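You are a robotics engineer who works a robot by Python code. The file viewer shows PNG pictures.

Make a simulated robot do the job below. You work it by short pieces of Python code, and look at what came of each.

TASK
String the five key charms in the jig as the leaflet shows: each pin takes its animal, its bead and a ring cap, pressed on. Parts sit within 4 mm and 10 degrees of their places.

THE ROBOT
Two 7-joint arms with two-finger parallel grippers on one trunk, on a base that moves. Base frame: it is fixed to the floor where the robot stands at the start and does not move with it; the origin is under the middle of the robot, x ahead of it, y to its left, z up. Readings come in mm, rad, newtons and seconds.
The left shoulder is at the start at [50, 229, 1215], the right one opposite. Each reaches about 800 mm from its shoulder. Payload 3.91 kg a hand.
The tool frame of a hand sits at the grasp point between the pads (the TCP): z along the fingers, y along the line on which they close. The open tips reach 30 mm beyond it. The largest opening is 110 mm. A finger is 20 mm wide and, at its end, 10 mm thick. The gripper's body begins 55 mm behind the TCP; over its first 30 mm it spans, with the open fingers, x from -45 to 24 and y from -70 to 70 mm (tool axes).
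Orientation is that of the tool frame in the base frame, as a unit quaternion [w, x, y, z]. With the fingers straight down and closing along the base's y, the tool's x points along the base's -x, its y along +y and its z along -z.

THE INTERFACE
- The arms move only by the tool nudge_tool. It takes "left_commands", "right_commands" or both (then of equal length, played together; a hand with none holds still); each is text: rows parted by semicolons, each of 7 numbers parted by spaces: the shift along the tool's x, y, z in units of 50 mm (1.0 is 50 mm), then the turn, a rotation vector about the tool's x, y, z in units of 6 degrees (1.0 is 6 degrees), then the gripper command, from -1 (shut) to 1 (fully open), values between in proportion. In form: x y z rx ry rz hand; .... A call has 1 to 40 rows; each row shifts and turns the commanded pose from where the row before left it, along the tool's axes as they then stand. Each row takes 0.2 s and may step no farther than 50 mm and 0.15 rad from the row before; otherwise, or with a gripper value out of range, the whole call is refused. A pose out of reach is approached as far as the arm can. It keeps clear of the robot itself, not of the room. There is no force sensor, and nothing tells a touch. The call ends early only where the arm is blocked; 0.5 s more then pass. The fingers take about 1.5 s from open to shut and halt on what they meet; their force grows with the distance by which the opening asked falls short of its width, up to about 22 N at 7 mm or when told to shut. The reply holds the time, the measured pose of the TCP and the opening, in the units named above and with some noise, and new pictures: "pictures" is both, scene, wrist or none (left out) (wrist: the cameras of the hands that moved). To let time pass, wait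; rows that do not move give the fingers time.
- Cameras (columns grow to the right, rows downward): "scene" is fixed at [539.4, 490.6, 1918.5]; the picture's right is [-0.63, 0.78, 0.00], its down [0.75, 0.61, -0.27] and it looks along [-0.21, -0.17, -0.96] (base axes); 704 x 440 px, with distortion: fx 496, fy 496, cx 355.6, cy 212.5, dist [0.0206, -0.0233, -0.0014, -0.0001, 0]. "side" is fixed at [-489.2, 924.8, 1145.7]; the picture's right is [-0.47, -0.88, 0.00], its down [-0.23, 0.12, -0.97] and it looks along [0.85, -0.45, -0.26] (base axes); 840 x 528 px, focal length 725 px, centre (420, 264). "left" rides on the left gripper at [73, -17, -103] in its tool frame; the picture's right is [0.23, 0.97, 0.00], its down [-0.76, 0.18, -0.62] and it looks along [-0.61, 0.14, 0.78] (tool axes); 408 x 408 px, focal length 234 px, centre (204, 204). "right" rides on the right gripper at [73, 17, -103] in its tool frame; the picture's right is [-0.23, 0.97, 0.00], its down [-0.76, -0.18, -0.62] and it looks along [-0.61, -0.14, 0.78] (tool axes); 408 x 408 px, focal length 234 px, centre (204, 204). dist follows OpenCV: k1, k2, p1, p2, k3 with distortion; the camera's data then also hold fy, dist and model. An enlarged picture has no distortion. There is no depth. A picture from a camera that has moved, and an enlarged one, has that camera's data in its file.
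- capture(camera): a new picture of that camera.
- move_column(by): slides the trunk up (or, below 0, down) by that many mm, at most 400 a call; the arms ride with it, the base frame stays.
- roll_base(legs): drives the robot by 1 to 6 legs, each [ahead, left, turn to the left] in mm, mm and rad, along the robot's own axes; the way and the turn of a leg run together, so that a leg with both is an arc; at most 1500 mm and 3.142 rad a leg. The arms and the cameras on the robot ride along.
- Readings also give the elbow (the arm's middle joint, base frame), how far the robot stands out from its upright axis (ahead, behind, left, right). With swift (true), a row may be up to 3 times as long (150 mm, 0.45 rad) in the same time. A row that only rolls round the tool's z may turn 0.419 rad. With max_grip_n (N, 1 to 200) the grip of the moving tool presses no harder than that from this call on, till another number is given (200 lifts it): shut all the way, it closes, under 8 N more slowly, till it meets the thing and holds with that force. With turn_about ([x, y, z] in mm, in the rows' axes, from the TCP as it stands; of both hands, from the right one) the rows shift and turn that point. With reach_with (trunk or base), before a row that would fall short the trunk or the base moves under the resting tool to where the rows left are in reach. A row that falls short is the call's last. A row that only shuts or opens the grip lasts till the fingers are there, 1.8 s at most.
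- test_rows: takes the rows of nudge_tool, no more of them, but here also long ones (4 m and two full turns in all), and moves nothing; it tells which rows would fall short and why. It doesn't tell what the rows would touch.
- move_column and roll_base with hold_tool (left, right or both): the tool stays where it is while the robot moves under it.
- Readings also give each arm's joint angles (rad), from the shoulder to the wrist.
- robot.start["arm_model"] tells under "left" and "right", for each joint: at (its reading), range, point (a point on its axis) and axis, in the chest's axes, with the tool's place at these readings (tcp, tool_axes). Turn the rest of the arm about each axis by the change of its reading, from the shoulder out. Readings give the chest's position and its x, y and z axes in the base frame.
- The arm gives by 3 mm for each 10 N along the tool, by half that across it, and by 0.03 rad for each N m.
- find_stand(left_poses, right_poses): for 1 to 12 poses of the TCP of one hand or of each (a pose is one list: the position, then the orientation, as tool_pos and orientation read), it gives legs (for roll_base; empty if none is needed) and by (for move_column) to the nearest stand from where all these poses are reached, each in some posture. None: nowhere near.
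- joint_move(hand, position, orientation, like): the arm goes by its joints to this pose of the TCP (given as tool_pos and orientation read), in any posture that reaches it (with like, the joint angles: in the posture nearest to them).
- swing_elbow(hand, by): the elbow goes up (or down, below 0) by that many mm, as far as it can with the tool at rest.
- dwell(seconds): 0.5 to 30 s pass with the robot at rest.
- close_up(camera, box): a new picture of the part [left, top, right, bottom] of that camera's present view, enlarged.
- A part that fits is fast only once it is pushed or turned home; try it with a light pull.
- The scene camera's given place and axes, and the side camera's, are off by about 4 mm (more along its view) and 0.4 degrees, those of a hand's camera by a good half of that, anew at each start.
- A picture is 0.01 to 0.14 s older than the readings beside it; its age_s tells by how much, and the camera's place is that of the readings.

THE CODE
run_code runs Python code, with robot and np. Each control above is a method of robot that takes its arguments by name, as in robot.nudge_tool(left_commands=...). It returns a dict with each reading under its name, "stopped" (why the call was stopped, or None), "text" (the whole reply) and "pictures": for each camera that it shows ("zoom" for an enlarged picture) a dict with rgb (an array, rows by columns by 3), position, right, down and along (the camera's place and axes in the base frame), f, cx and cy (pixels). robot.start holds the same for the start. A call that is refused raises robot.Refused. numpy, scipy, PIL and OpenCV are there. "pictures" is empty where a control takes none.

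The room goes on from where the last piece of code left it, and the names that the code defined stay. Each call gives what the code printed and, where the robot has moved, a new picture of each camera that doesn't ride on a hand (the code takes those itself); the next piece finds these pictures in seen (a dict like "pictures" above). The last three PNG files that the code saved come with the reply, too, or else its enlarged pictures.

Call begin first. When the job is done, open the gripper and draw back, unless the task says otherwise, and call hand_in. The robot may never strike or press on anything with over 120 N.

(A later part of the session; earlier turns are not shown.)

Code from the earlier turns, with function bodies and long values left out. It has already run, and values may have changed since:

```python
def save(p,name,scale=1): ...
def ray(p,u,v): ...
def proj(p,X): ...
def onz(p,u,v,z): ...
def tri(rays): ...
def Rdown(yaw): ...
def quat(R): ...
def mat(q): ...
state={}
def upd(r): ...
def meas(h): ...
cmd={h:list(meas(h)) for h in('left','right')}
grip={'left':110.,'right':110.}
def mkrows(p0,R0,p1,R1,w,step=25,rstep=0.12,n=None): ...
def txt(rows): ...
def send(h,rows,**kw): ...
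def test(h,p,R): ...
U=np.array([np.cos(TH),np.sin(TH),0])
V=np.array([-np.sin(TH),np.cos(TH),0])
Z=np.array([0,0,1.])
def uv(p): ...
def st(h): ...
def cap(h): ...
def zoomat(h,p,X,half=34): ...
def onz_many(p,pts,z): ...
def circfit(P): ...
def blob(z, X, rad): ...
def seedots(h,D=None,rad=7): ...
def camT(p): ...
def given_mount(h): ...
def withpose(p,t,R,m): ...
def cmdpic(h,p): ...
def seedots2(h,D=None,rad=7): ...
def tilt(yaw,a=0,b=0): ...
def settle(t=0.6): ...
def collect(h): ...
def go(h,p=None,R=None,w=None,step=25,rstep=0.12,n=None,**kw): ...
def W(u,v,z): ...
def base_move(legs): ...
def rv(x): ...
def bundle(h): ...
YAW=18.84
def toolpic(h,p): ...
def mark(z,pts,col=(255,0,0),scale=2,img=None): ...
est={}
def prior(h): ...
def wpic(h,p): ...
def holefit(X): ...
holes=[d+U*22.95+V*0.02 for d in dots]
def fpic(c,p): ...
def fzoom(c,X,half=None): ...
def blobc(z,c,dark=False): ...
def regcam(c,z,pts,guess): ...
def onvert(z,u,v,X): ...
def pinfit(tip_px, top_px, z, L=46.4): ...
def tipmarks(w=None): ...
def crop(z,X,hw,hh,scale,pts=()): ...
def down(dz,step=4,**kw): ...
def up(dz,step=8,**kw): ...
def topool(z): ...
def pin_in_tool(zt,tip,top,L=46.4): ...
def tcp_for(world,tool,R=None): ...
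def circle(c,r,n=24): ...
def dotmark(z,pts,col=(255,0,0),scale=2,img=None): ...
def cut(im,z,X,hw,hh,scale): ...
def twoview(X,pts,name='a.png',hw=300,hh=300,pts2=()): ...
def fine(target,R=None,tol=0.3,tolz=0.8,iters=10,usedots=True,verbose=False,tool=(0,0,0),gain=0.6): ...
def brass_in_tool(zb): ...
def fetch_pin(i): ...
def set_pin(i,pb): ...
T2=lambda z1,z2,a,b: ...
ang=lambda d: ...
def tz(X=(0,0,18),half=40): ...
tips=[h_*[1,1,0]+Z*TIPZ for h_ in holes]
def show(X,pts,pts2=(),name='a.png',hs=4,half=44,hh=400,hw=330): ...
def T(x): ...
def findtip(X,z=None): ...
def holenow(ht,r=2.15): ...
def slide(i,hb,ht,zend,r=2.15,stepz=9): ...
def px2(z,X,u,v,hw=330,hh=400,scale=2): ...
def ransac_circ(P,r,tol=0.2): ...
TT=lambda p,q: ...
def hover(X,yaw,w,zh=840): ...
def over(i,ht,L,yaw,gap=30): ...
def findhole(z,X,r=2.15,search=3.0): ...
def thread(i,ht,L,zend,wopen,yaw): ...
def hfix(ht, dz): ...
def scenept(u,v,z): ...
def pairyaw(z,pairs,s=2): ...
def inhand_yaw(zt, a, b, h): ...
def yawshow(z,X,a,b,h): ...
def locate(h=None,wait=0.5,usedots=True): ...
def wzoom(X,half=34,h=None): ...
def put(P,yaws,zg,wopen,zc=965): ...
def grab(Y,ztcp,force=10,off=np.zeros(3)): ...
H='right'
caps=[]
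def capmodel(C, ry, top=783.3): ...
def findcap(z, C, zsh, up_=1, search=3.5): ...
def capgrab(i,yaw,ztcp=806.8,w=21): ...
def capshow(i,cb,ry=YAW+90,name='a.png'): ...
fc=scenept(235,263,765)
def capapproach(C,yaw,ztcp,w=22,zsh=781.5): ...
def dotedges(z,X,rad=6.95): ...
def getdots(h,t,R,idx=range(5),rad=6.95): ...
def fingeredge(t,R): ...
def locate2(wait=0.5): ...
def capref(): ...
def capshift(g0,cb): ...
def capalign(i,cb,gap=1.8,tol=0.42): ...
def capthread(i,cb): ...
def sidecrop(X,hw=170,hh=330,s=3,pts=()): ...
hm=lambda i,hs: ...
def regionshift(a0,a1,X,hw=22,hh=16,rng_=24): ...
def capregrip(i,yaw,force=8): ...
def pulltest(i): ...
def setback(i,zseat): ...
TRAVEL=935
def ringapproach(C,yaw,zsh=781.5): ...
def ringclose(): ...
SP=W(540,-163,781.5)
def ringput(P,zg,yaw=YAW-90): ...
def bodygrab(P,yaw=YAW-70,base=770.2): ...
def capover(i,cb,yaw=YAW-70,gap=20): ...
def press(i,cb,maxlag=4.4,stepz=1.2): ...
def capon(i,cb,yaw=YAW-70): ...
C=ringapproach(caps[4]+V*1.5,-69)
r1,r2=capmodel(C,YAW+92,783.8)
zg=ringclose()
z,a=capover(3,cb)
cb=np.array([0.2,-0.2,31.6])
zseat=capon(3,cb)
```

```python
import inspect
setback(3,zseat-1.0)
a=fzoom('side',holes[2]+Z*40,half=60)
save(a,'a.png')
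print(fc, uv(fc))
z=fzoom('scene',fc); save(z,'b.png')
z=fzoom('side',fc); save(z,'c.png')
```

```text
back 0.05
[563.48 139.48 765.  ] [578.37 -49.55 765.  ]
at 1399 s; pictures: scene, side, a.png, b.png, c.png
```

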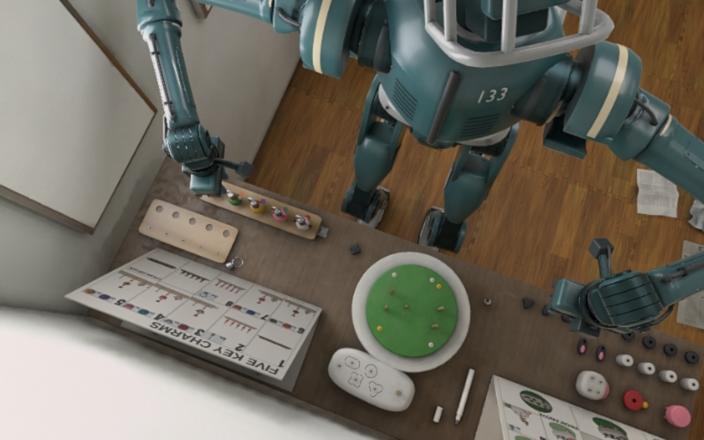

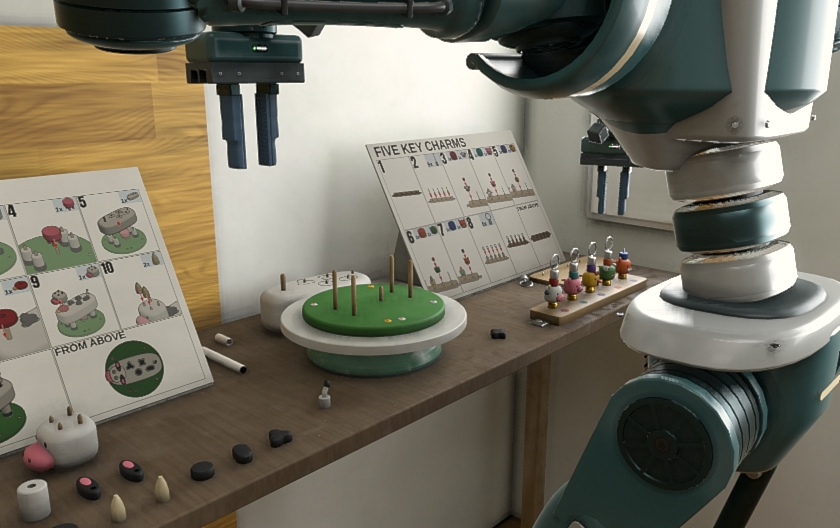

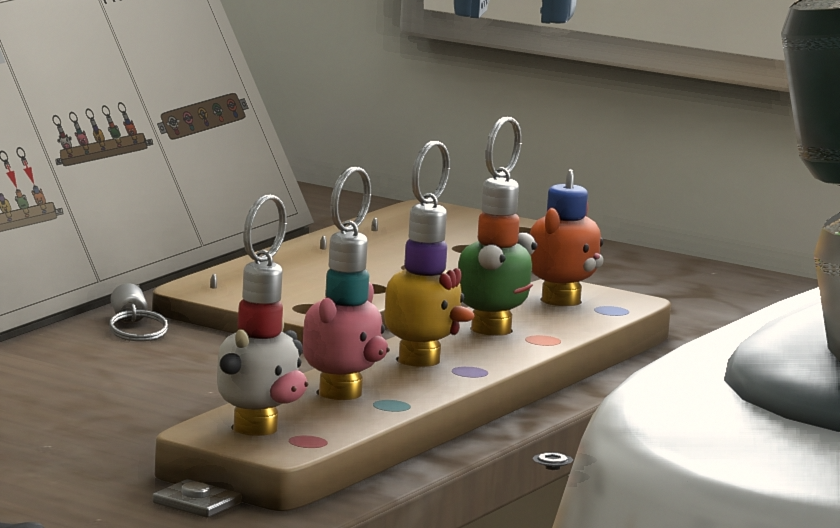

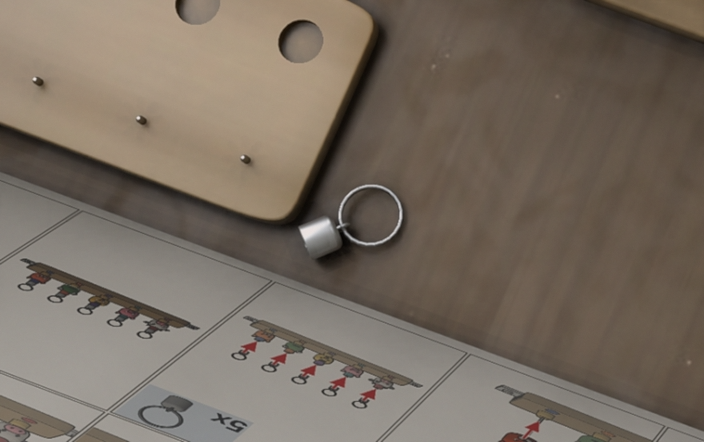

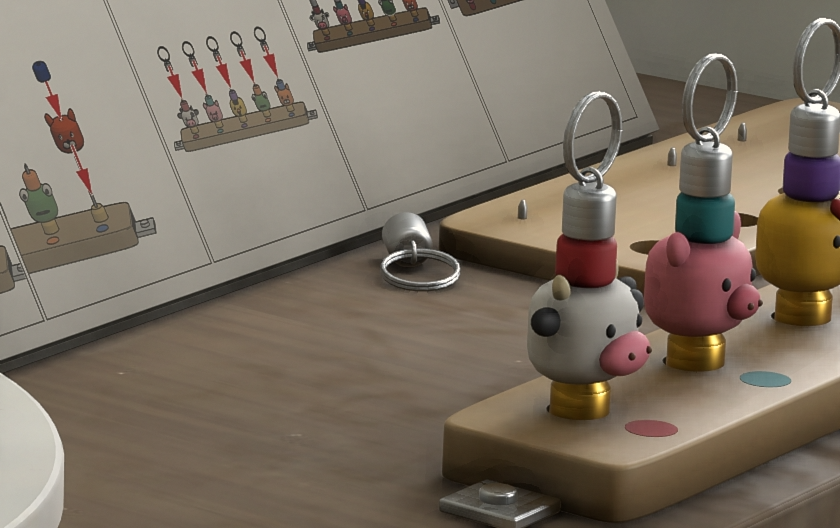

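```python
zs_=fzoom('scene',fc); zd_=fzoom('side',fc)
print(zs_['rgb'].shape, zd_['rgb'].shape)
for nm,px,zz in [('ring',(371,215),764.5),('body',(320,237),768),('traycorner',(296,215),770.2),('trayleft',(372,40),770.2),('leaf',(400,330),762)]:
    print(nm,uv(onz(zs_,px,zz)))
print('side ring',uv(onz(zd_,(420,269),764.5)))
go(H,W(570,-45,TRAVEL),-25,w=34); locate(usedots=False)
go(H,W(570,-45,860),step=10); locate(usedots=False)
zf2=wzoom(fc,half=36); save(zf2,'a.png',2); print(zf2['rgb'].shape)
save(wpic(H,cap(H)),'b.png',2)
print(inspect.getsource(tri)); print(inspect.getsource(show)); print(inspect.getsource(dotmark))
```

```text
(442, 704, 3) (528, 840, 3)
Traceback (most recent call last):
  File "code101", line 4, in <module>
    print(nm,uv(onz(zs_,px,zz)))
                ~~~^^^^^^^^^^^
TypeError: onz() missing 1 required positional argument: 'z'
at 1399 s; pictures: 5446_zoom.png, 5447_zoom.png
```

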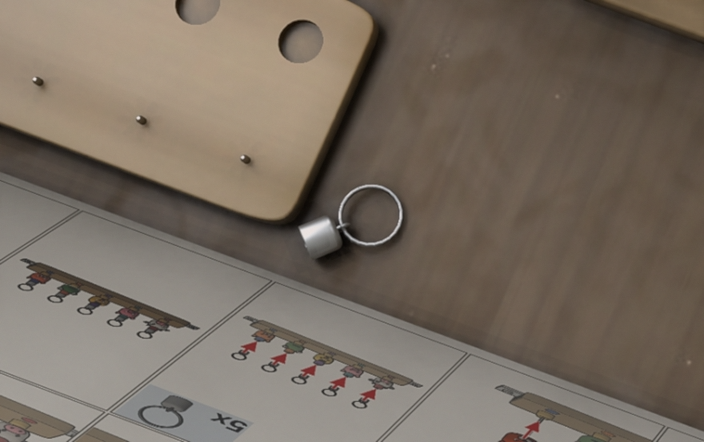

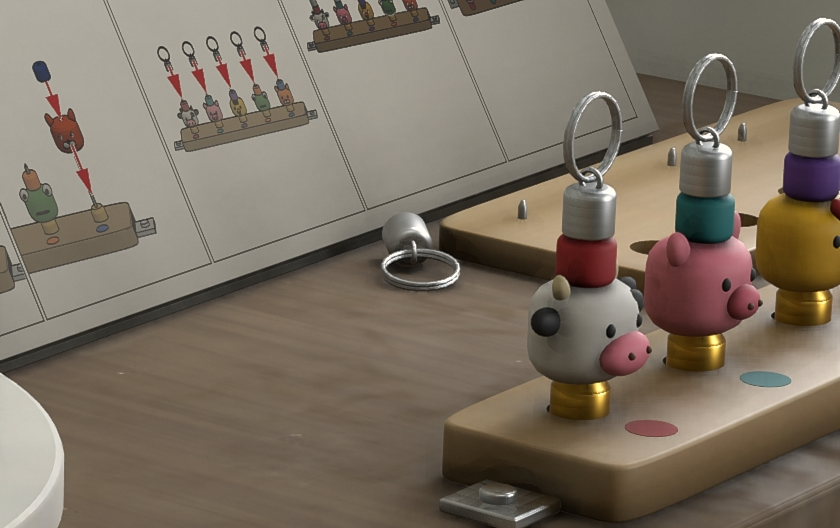

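```python
for nm,px,zz in [('ring',(371,215),764.5),('body',(320,237),768),('traycorner',(296,215),770.2),('trayleft',(372,40),770.2),('leaf',(400,330),762)]:
    print(nm,uv(onz(zs_,*px,zz)))
print('side ring',uv(onz(zd_,420,269,764.5)))
go(H,W(570,-45,TRAVEL),-25,w=34); locate(usedots=False)
go(H,W(570,-45,860),step=10); locate(usedots=False)
zf2=wzoom(fc,half=36); save(zf2,'a.png',2); print(zf2['rgb'].shape)
save(wpic(H,cap(H)),'b.png',2)
```

```text
ring [574.02 -44.59 764.5 ]
body [588.89 -58.35 768.  ]
traycorner [584.51 -69.8  770.2 ]
trayleft [511.58 -70.76 770.2 ]
leaf [610.43 -16.8  762.  ]
side ring [574.12 -43.55 764.5 ]
(408, 408, 3)
at 1405 s; pictures: scene, side, a.png, b.png
```

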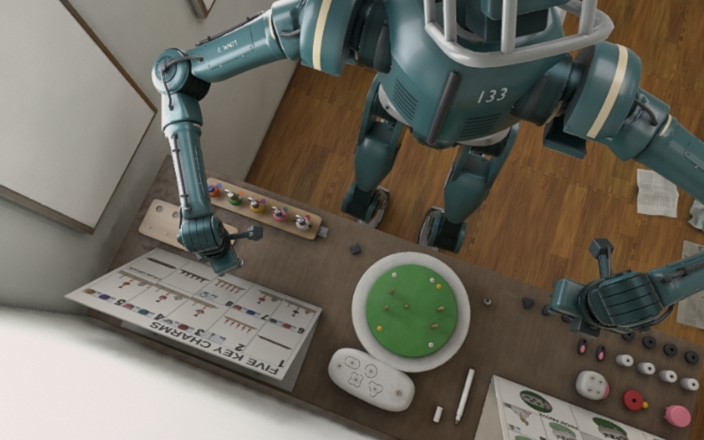

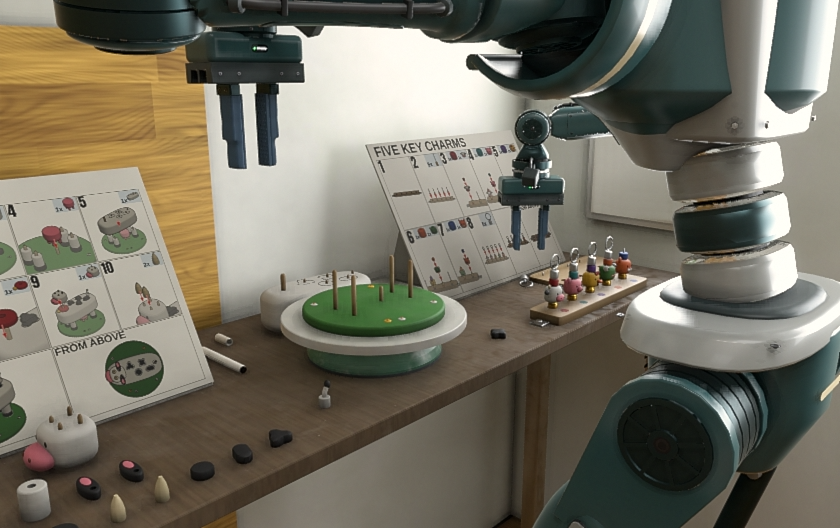

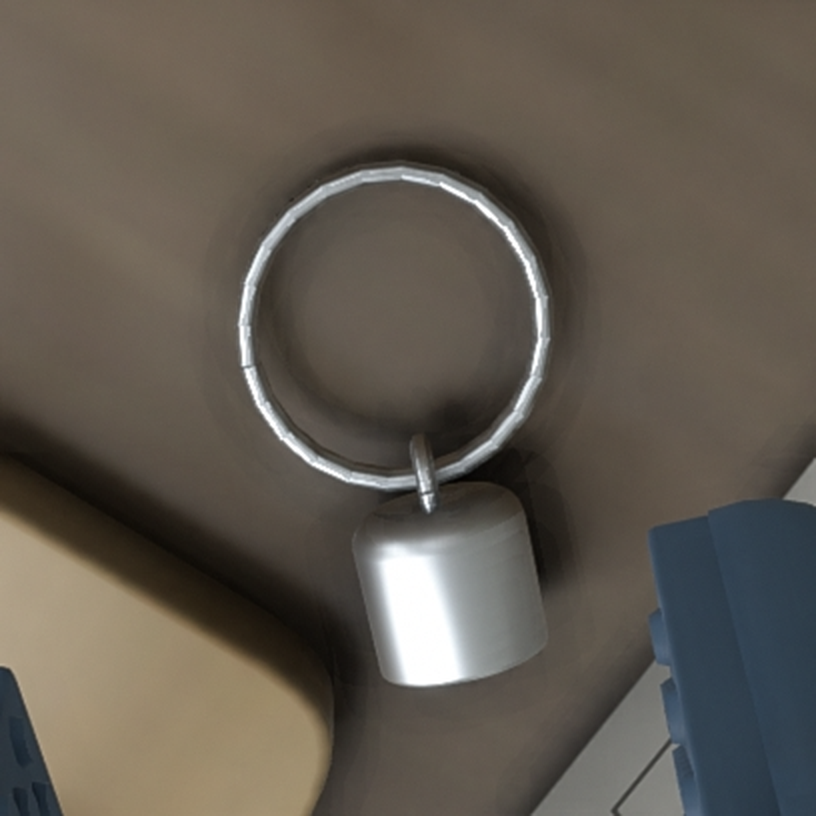

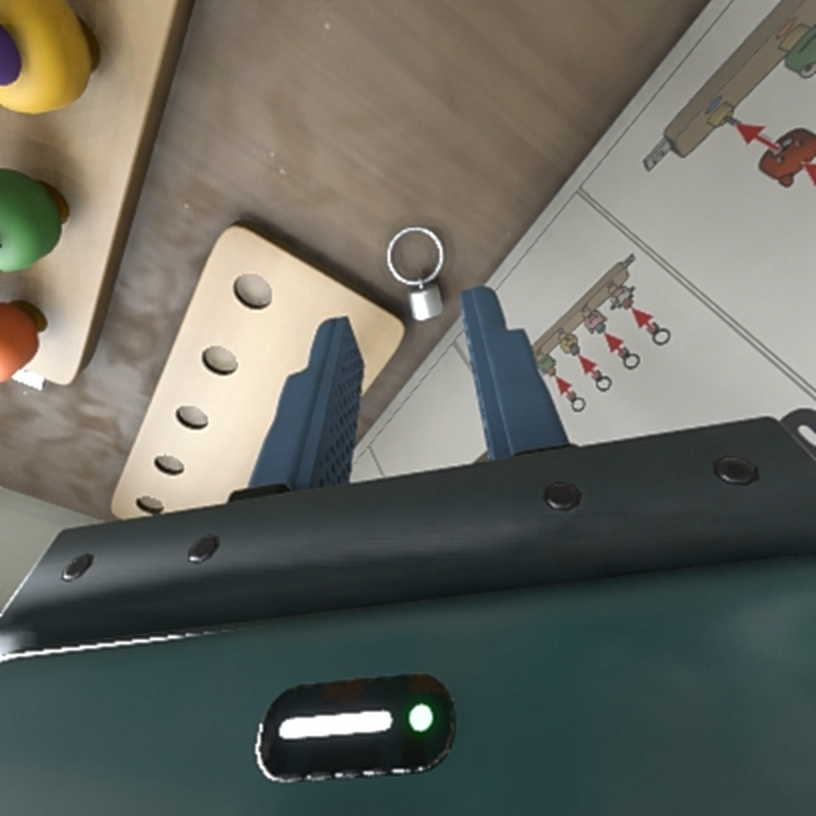

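```python
RC=onz(zf2,395/2,326/2,764.2); print(uv(RC))
print('tri',[ (uv(a),b) for a,b in [tri([ray(zf2,395/2,326/2),ray(zs_,371,215),ray(zd_,420,269)])]])
def fingers(w):
    pts=[]
    for s in (-1,1):
        for y in (w/2,w/2+10):
            for x in (-10,10): pts.append(T([x,s*y,29.1]))
    return pts
yw=-36; xa=Rdown(yw)[:,0]
G=RC+xa*1.5
go(H,G*[1,1,0]+Z*830,yw,w=32,step=8); locate(usedots=False)
go(H,G*[1,1,0]+Z*806,step=5); locate(usedots=False)
print(uv(est[H][0]), state['right_gripper_width'], uv(np.array(state['right_elbow'])))
show(RC+Z*5,circle(RC,12.3),fingers(32)+[p*[1,1,0]+Z*761 for p in fingers(32)],half=50,hs=3)
save(fzoom('side',RC+Z*60,half=80),'b.png')
```

```text
[574.55 -45.05 764.2 ]
tri [(array([574.41, -44.67, 764.33]), [0.33546715912336117, 0.4018296151138756, 0.4296480936320558])]
[573.35 -43.78 805.61] 31.7 [ 313.89 -179.22 1065.  ]
at 1409 s; pictures: scene, side, a.png, b.png
```

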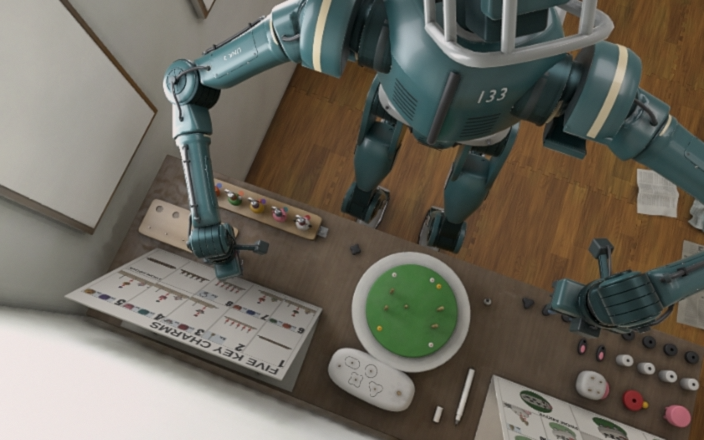

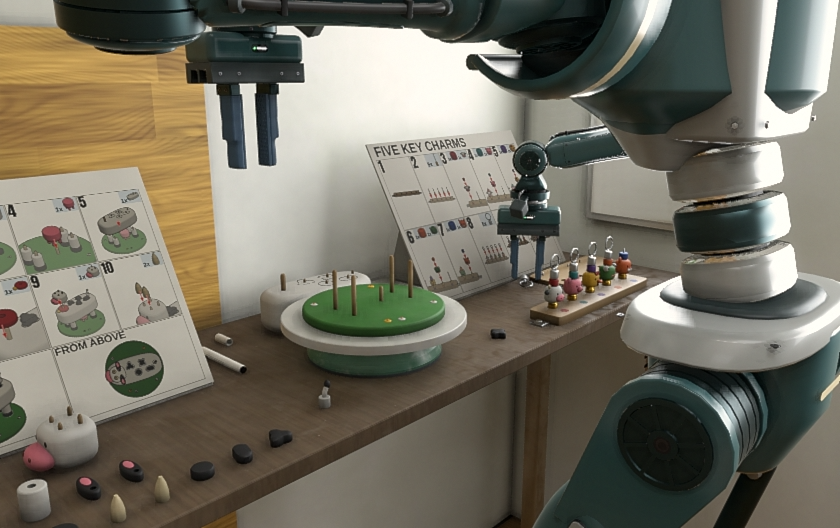

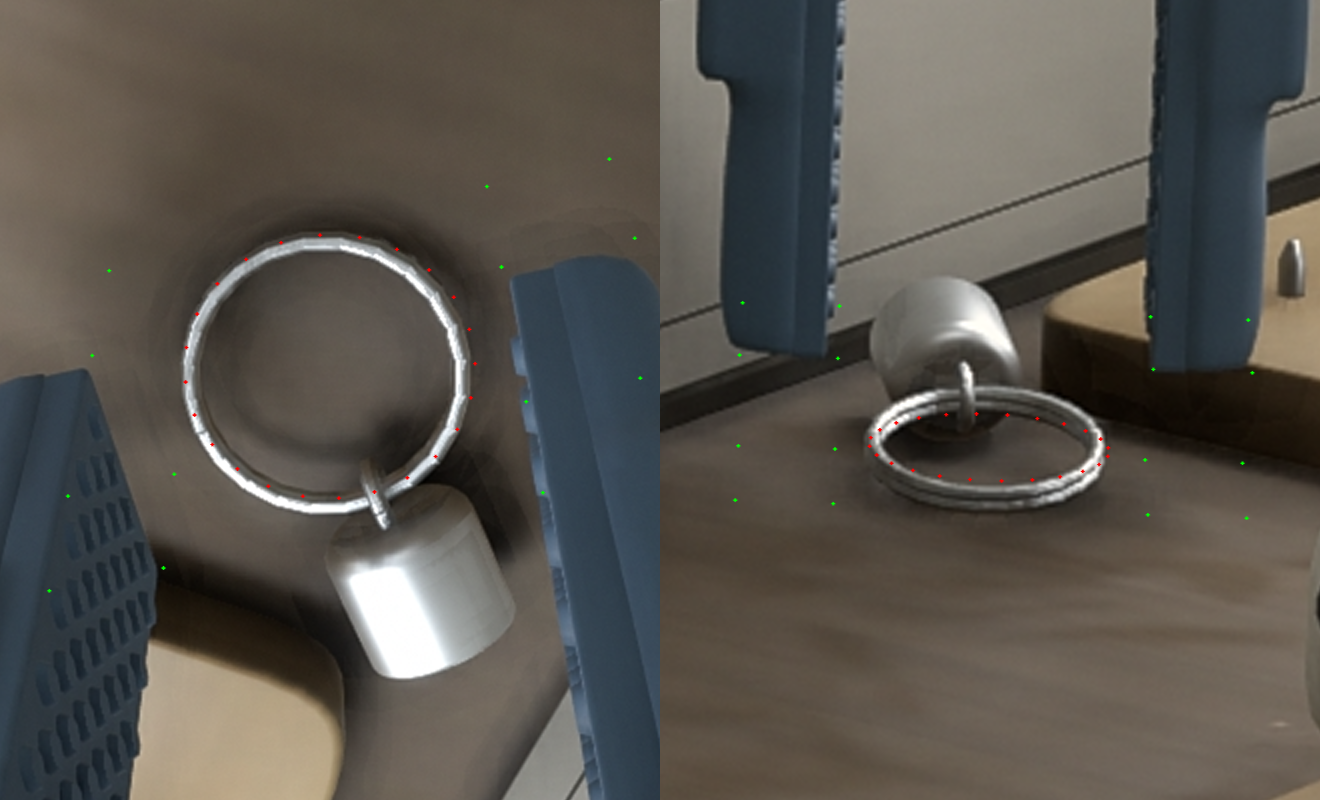

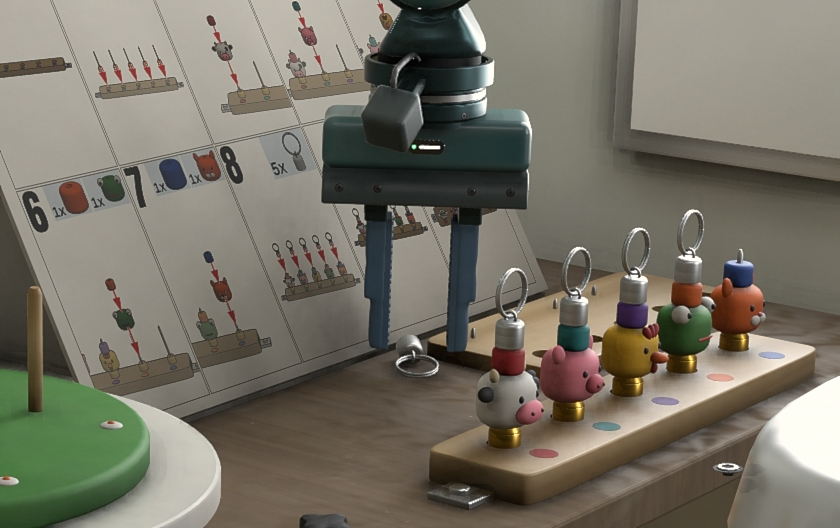

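```python
go(H,G*[1,1,0]+Z*795,step=3); locate(usedots=False)
go(H,G*[1,1,0]+Z*790.6,step=1.5); locate(usedots=False)
print(uv(est[H][0]))
show(RC+Z*5,circle(RC,12.3),fingers(32),half=50,hs=3)
go(H,w=27); settle(0.5)
go(H,w=0,max_grip_n=7); settle(1.2); print(state['right_gripper_width'])
show(RC+Z*5,circle(RC,12.3),fingers(24.6),half=50,hs=3,name='b.png')
```

```text
[574.69 -43.53 790.48]
25.0
at 1415 s; pictures: scene, side, a.png, b.png
```

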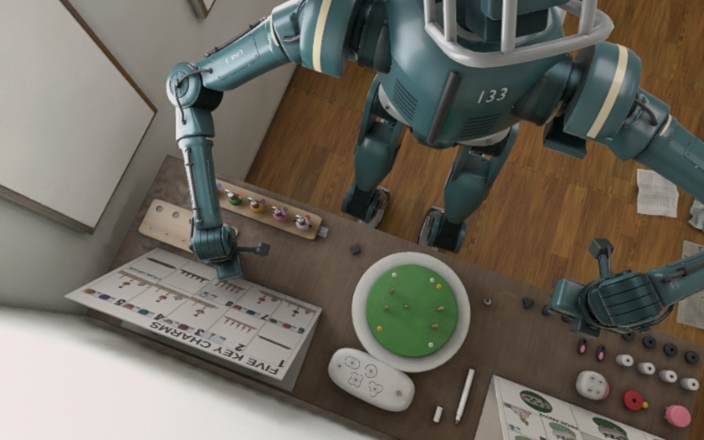

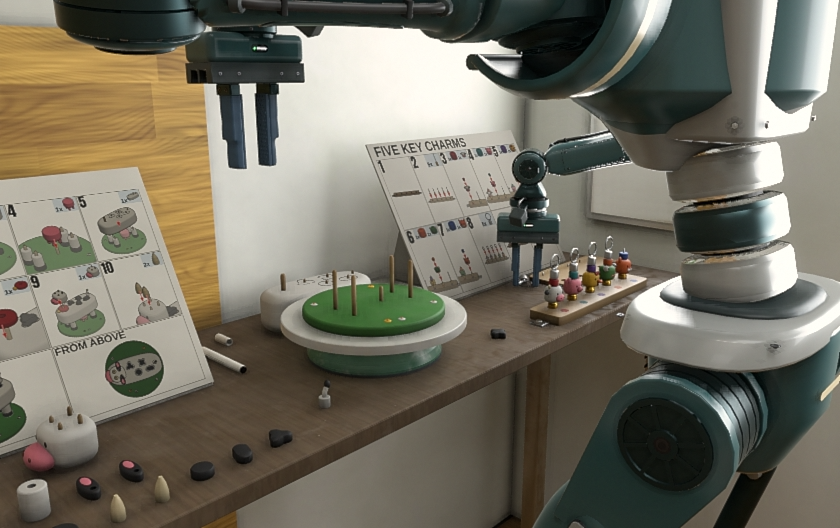

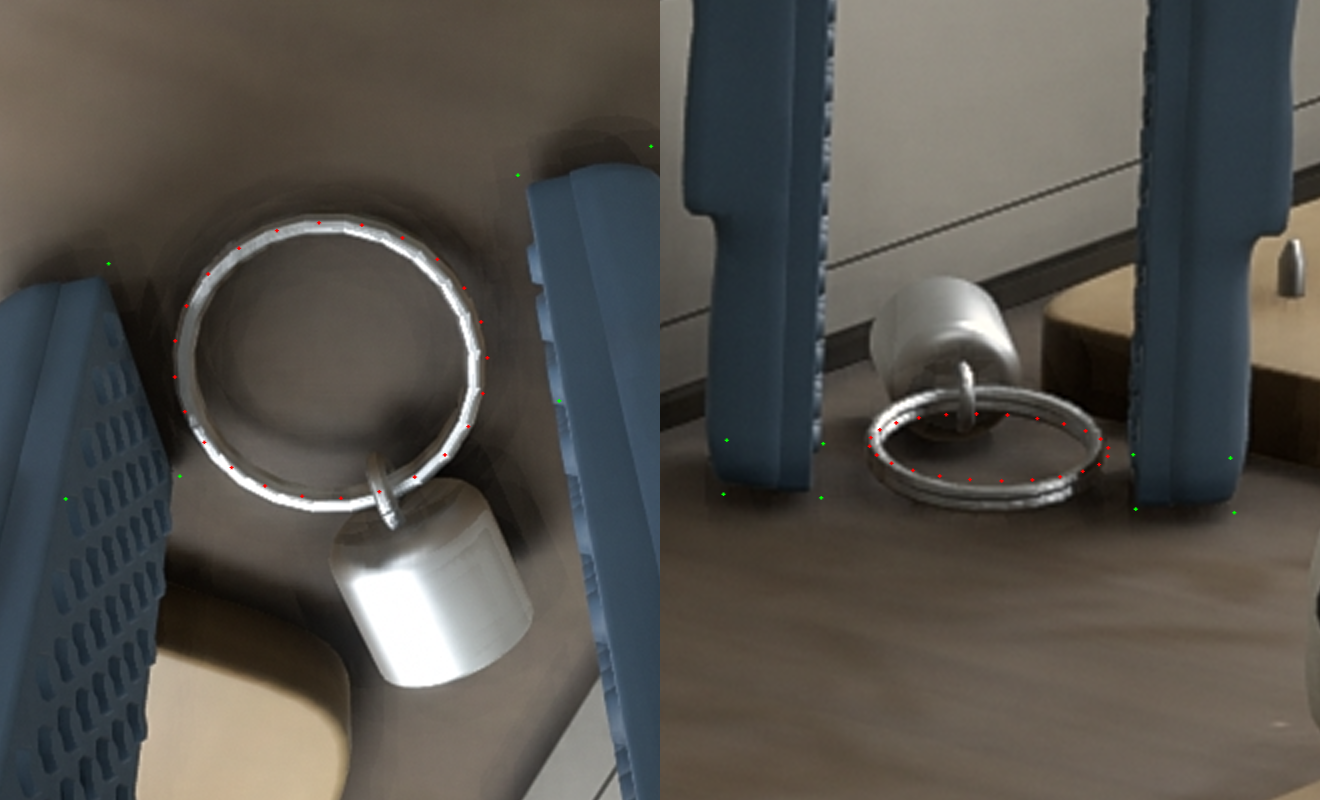

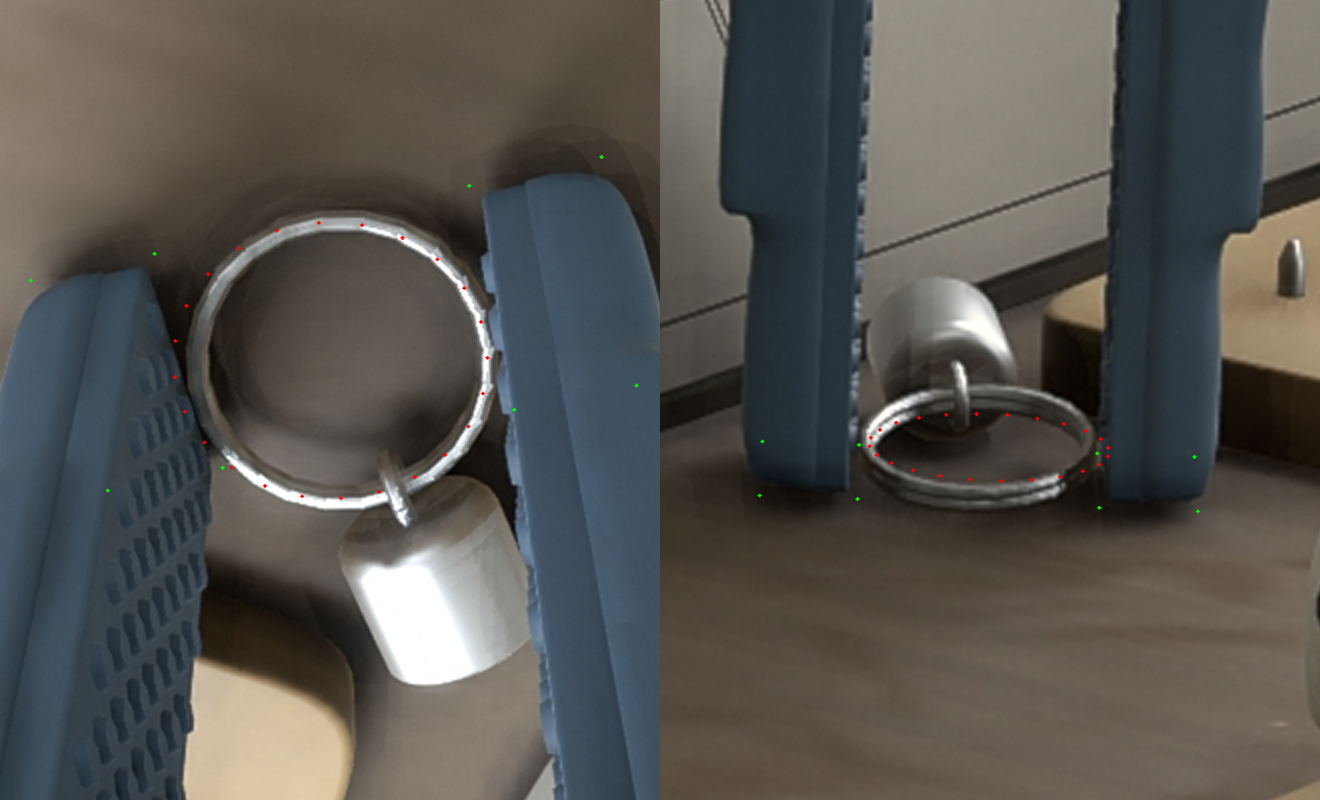

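```python
z0=cmd[H][0][2]
go(H,W(549,-8,z0+0.3),step=3); locate(usedots=False); print(uv(est[H][0]),state['right_gripper_width'])
go(H,w=33); settle(0.8)
go(H,cmd[H][0]+Z*28,step=4); locate(usedots=False)
X=W(556,-16,765)
zf3,sd3=show(X,[],[],half=50,hs=3)
save(zf3,'b.png',2); save(sd3,'c.png',1)
```

```text
[549.03  -7.46 791.56] 24.9
at 1422 s; pictures: scene, side, a.png, b.png, c.png
```

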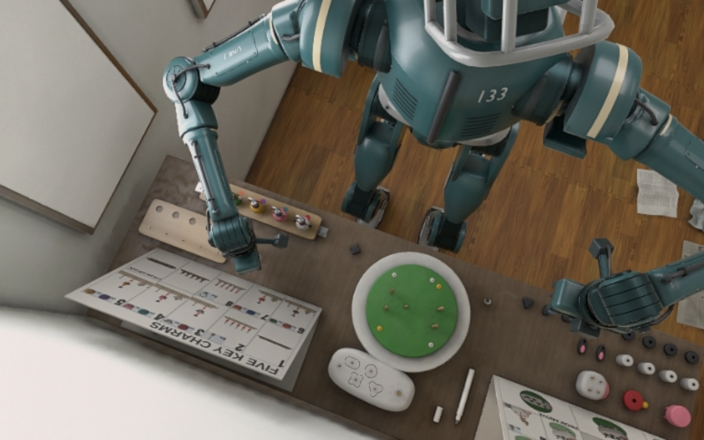

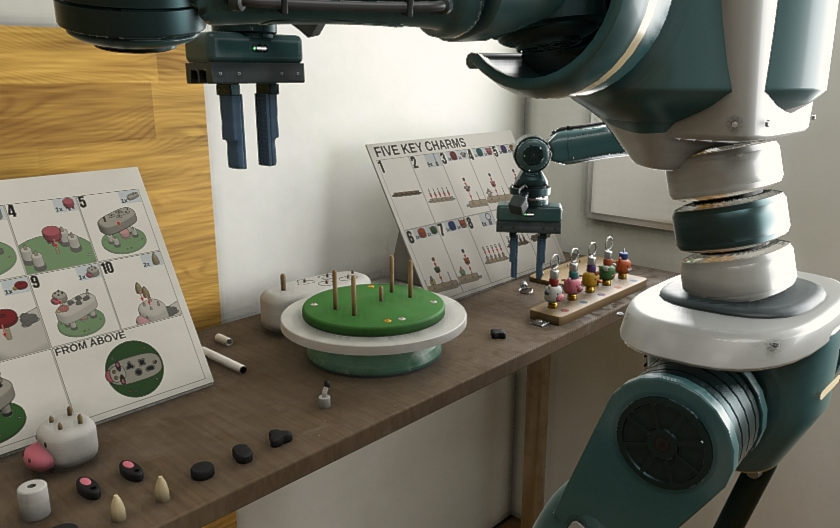

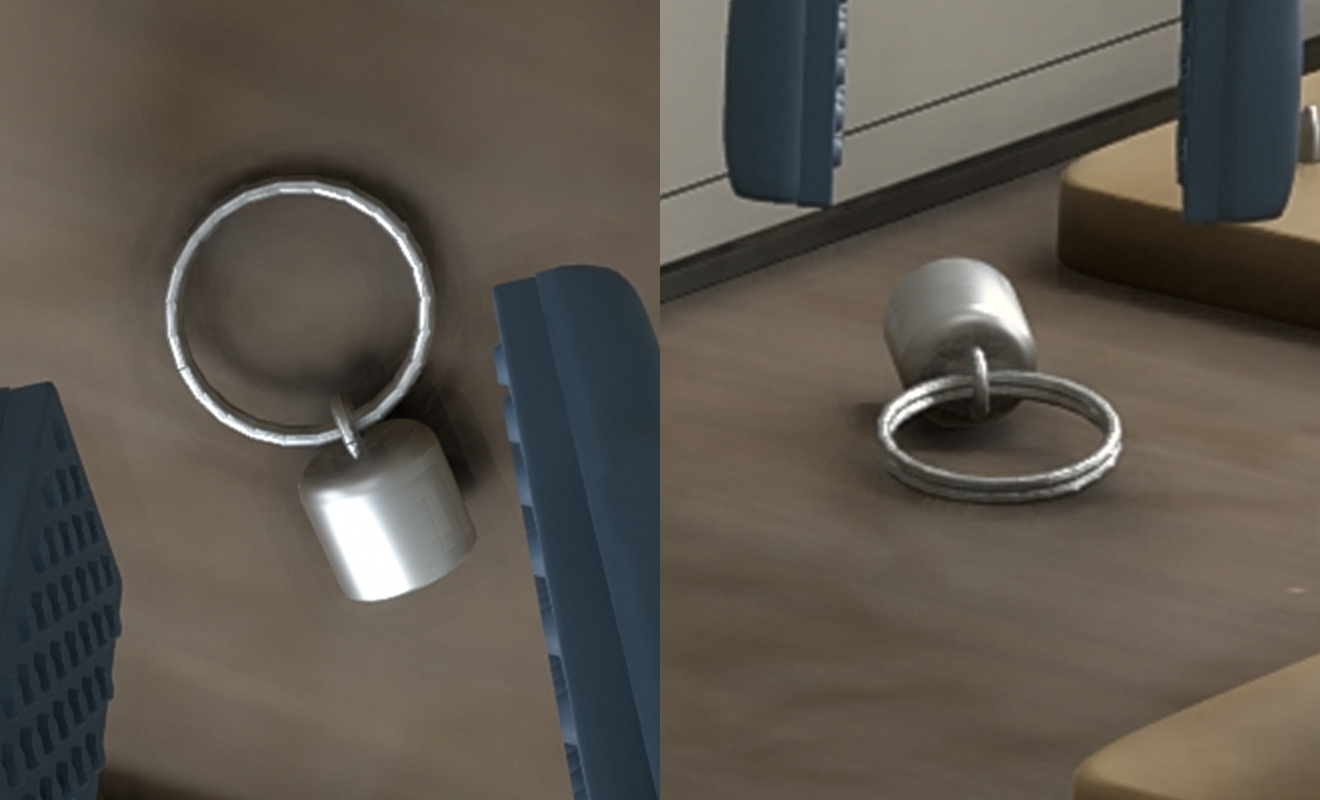

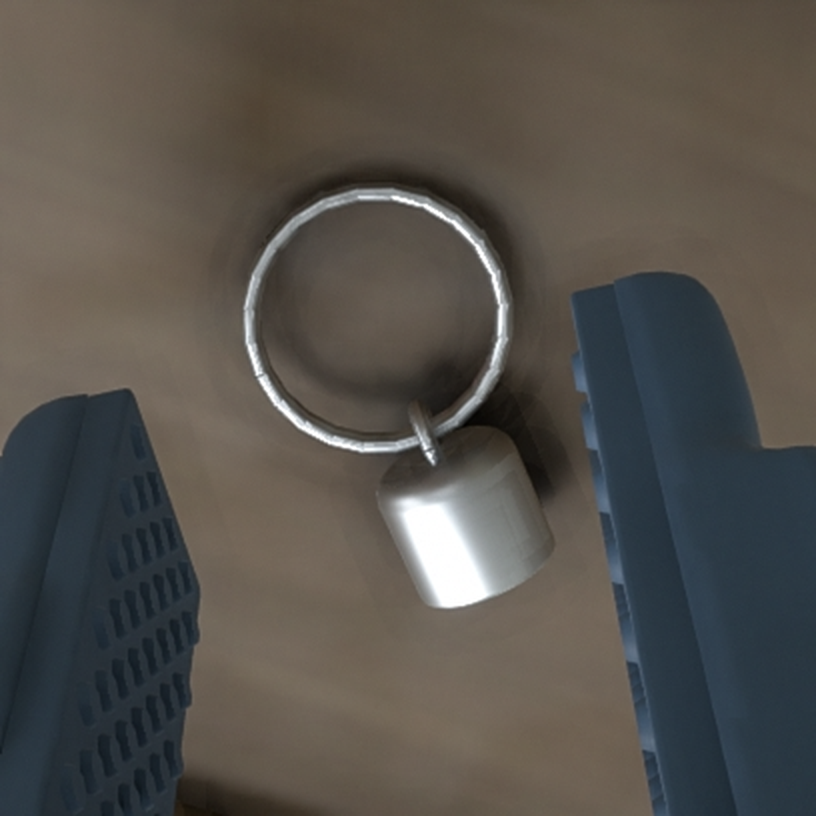

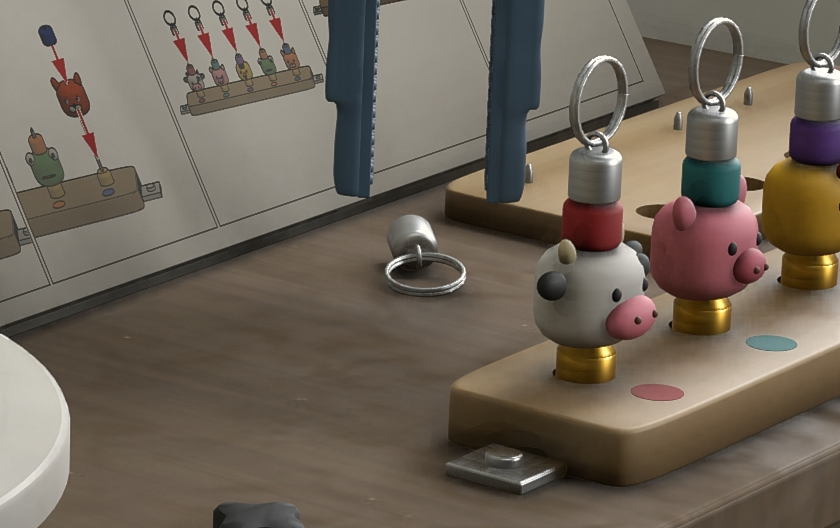

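```python
RC,e=tri([ray(zf3,378/2,318/2),ray(sd3,425.7,274.3)]); print(uv(RC),e)
RC=onz(zf3,378/2,318/2,764.3); print(uv(RC))
EY=onz(zf3,424/2,432/2,767.2); print(uv(EY))
BB=onz(zf3,485/2,560/2,769.8); print(uv(BB))
for q in (EY,BB):
    d=RC-q; print(np.degrees(np.arctan2(d[1],d[0]))-180, np.linalg.norm(d))
def capframe(hd,pit):
    h=np.array([np.cos(np.radians(hd)),np.sin(np.radians(hd)),0]); a=h*np.cos(np.radians(pit))-Z*np.sin(np.radians(pit)); y=np.cross(Z,h); return a,y,np.cross(a,y)
def capm(RC,a,y):
    n=np.cross(a,y); ts=np.linspace(0,2*np.pi,20,endpoint=False); B=RC-a*26.7
    return [RC+11.5*(a*np.cos(t)+y*np.sin(t)) for t in ts],[B+a*k+7*(y*np.cos(t)+n*np.sin(t)) for t in ts for k in (0.3,11.2)]
a_,y_,n_=capframe(157,12)
r1,r2=capm(RC,a_,y_)
show(X,r1,r2,half=50,hs=3)
print(state['right_joints'] if 'right_joints' in state else list(state.keys()))
```

```text
[550.21  -9.43 763.71] [0.066850044479008, 0.06685004447893853]
[550.16  -9.14 764.3 ]
[557.84 -16.76 767.2 ]
[567.95 -25.87 769.8 ]
-25.996469910636335 11.204708125200018
-24.433480280669613 25.03770828010207
['stopped', 'time', 'left_tool_pos', 'left_orientation', 'left_gripper_width', 'left_joint angles', 'left_elbow', 'right_tool_pos', 'right_orientation', 'right_gripper_width', 'right_joint angles', 'right_elbow', 'trunk travel left (down, up)', 'robot x, y, heading', 'stands out', 'chest position', 'chest axes', "right joints allow a turn about the tool's z of", 'stopped in row 3 (right hand)', "left joints allow a turn about the tool's z of"]
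at 1422 s; pictures: a.png
```

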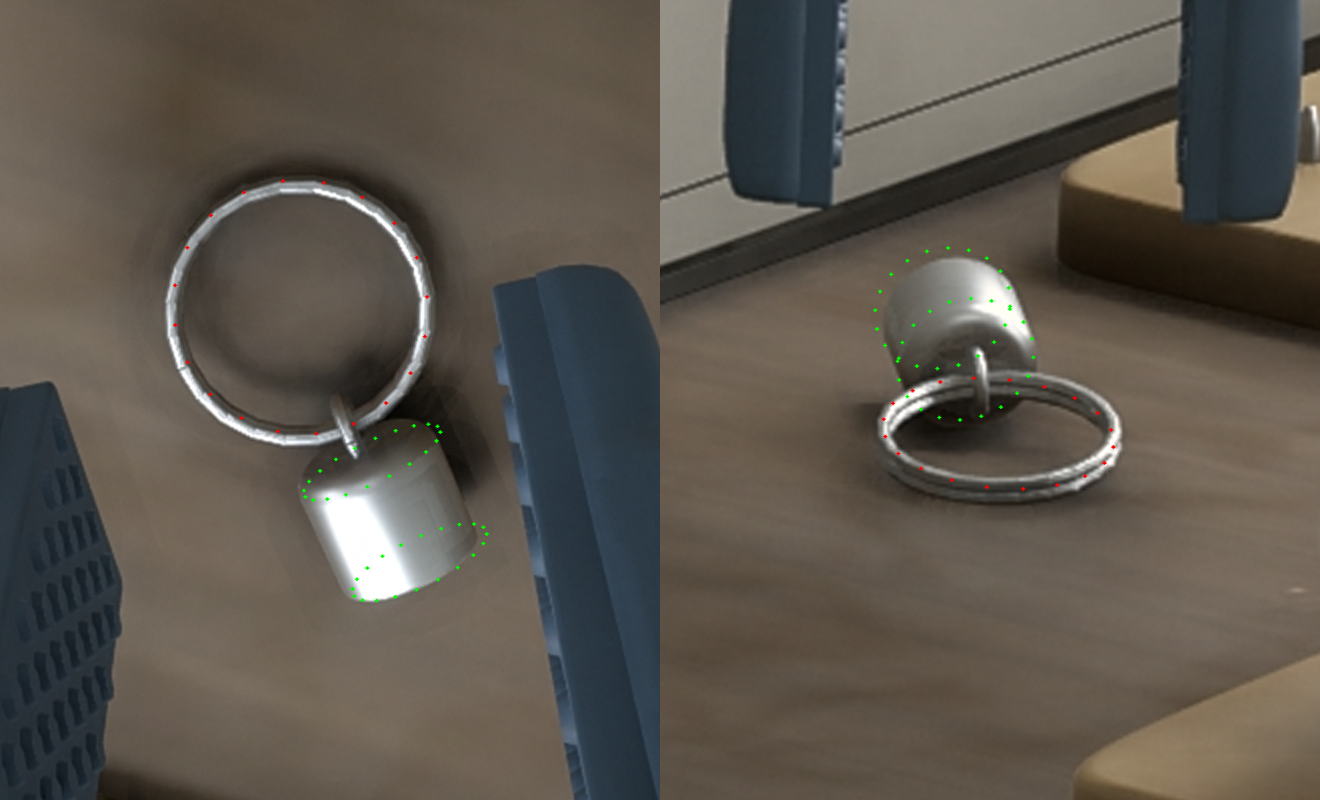

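```python
def testpath(h,poses):
    p0,R0_=cmd[h]; rows=[]
    for p,R in poses:
        R1=Rdown(R) if np.isscalar(R) else R
        rows+=list(mkrows(p0,R0_,np.array(p,float),R1,grip[h],120,0.35)); p0,R0_=np.array(p,float),R1
    return robot.test_rows(**{h+'_commands':txt(rows)})['text']
def Rhor(duv,pit=12):
    an=np.radians(duv+18.8); d=np.array([np.cos(an),np.sin(an),0]); c,s=np.cos(np.radians(pit)),np.sin(np.radians(pit))
    z=c*d+s*Z; x=c*Z-s*d; return np.c_[x,np.cross(z,x),z]
for k in ['right_joint angles','left_joint angles','chest position','trunk travel left (down, up)','right_elbow','left_elbow']: print(k,state[k])
print([j['range'] for j in robot.start['arm_model']['right']['joints']] if 'joints' in robot.start['arm_model']['right'] else robot.start['arm_model']['right'].keys())
p0=cmd['right'][0]
for duv in (45,60,75,90):
  for HP in (W(500,200,1020),W(540,170,1000)):
    print(duv,uv(HP),'R:',testpath('right',[(p0*[1,1,0]+Z*1000,-24.5),(HP,18.8+duv-180+60),(HP,Rhor(duv))])[:230])
    print('    L:',testpath('left',[(HP+Z*110,YAW+duv-90),(HP+Z*50,YAW+duv-90),(W(530,150,1000),YAW-90),(W(530,150,810),YAW-90)])[:230])
```

```text
right_joint angles [0.679, 0.939, -1.051, 1.724, 1.054, -1.407, 1.648]
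left_joint angles [1.389, 1.321, -1.169, 2.197, 1.67, -1.785, 0.89]
chest position [31.1, 318.0, 1215.3]
trunk travel left (down, up) [-435.0, 68.0]
right_elbow [354.0, -75.5, 1066.6]
left_elbow [3.9, 858.9, 1202.8]
dict_keys(['at', 'range', 'point', 'axis', 'slides', 'tcp', 'tool_axes'])
45 [ 500.  200. 1020.] R: every row is in reach
    L: every row is in reach
45 [ 540.  170. 1000.] R: every row is in reach
    L: every row is in reach
60 [ 500.  200. 1020.] R: every row is in reach
    L: every row is in reach
60 [ 540.  170. 1000.] R: every row is in reach
    L: every row is in reach
75 [ 500.  200. 1020.] R: every row is in reach
    L: every row is in reach
75 [ 540.  170. 1000.] R: every row is in reach
    L: every row is in reach
90 [ 500.  200. 1020.] R: every row is in reach
    L: every row is in reach
90 [ 540.  170. 1000.] R: every row is in reach
    L: every row is in reach
at 1422 s; pictures: scene, side
```

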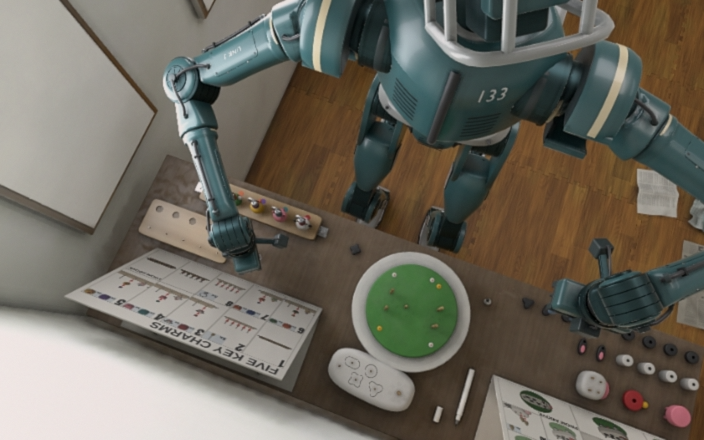

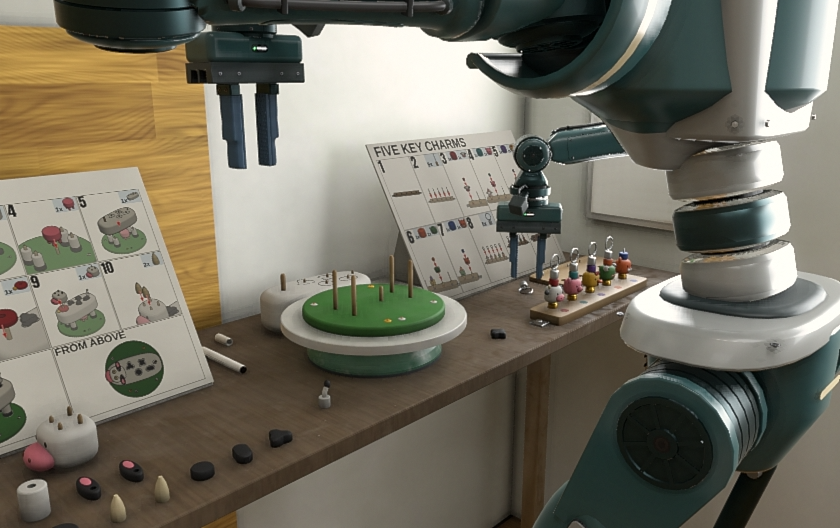

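```python
a_,y_,n_=capframe(155.5,12); h_=np.array([np.cos(np.radians(155.5)),np.sin(np.radians(155.5)),0])
r1,r2=capm(RC-Z*0.2,a_,y_)
G=RC-h_*21.3
go(H,G*[1,1,0]+Z*820,-24.5,w=22,step=5); locate(usedots=False)
go(H,G*[1,1,0]+Z*807,step=3); locate(usedots=False)
X=RC-a_*14
show(X,r1+r2,fingers(22)+[p*[1,1,0]+Z*761 for p in fingers(22)],half=50,hs=3); print(uv(est[H][0]),uv(G))
```

```text
[566.53 -23.24 807.32] [565.66 -23.74 764.3 ]
at 1427 s; pictures: scene, side, a.png
```

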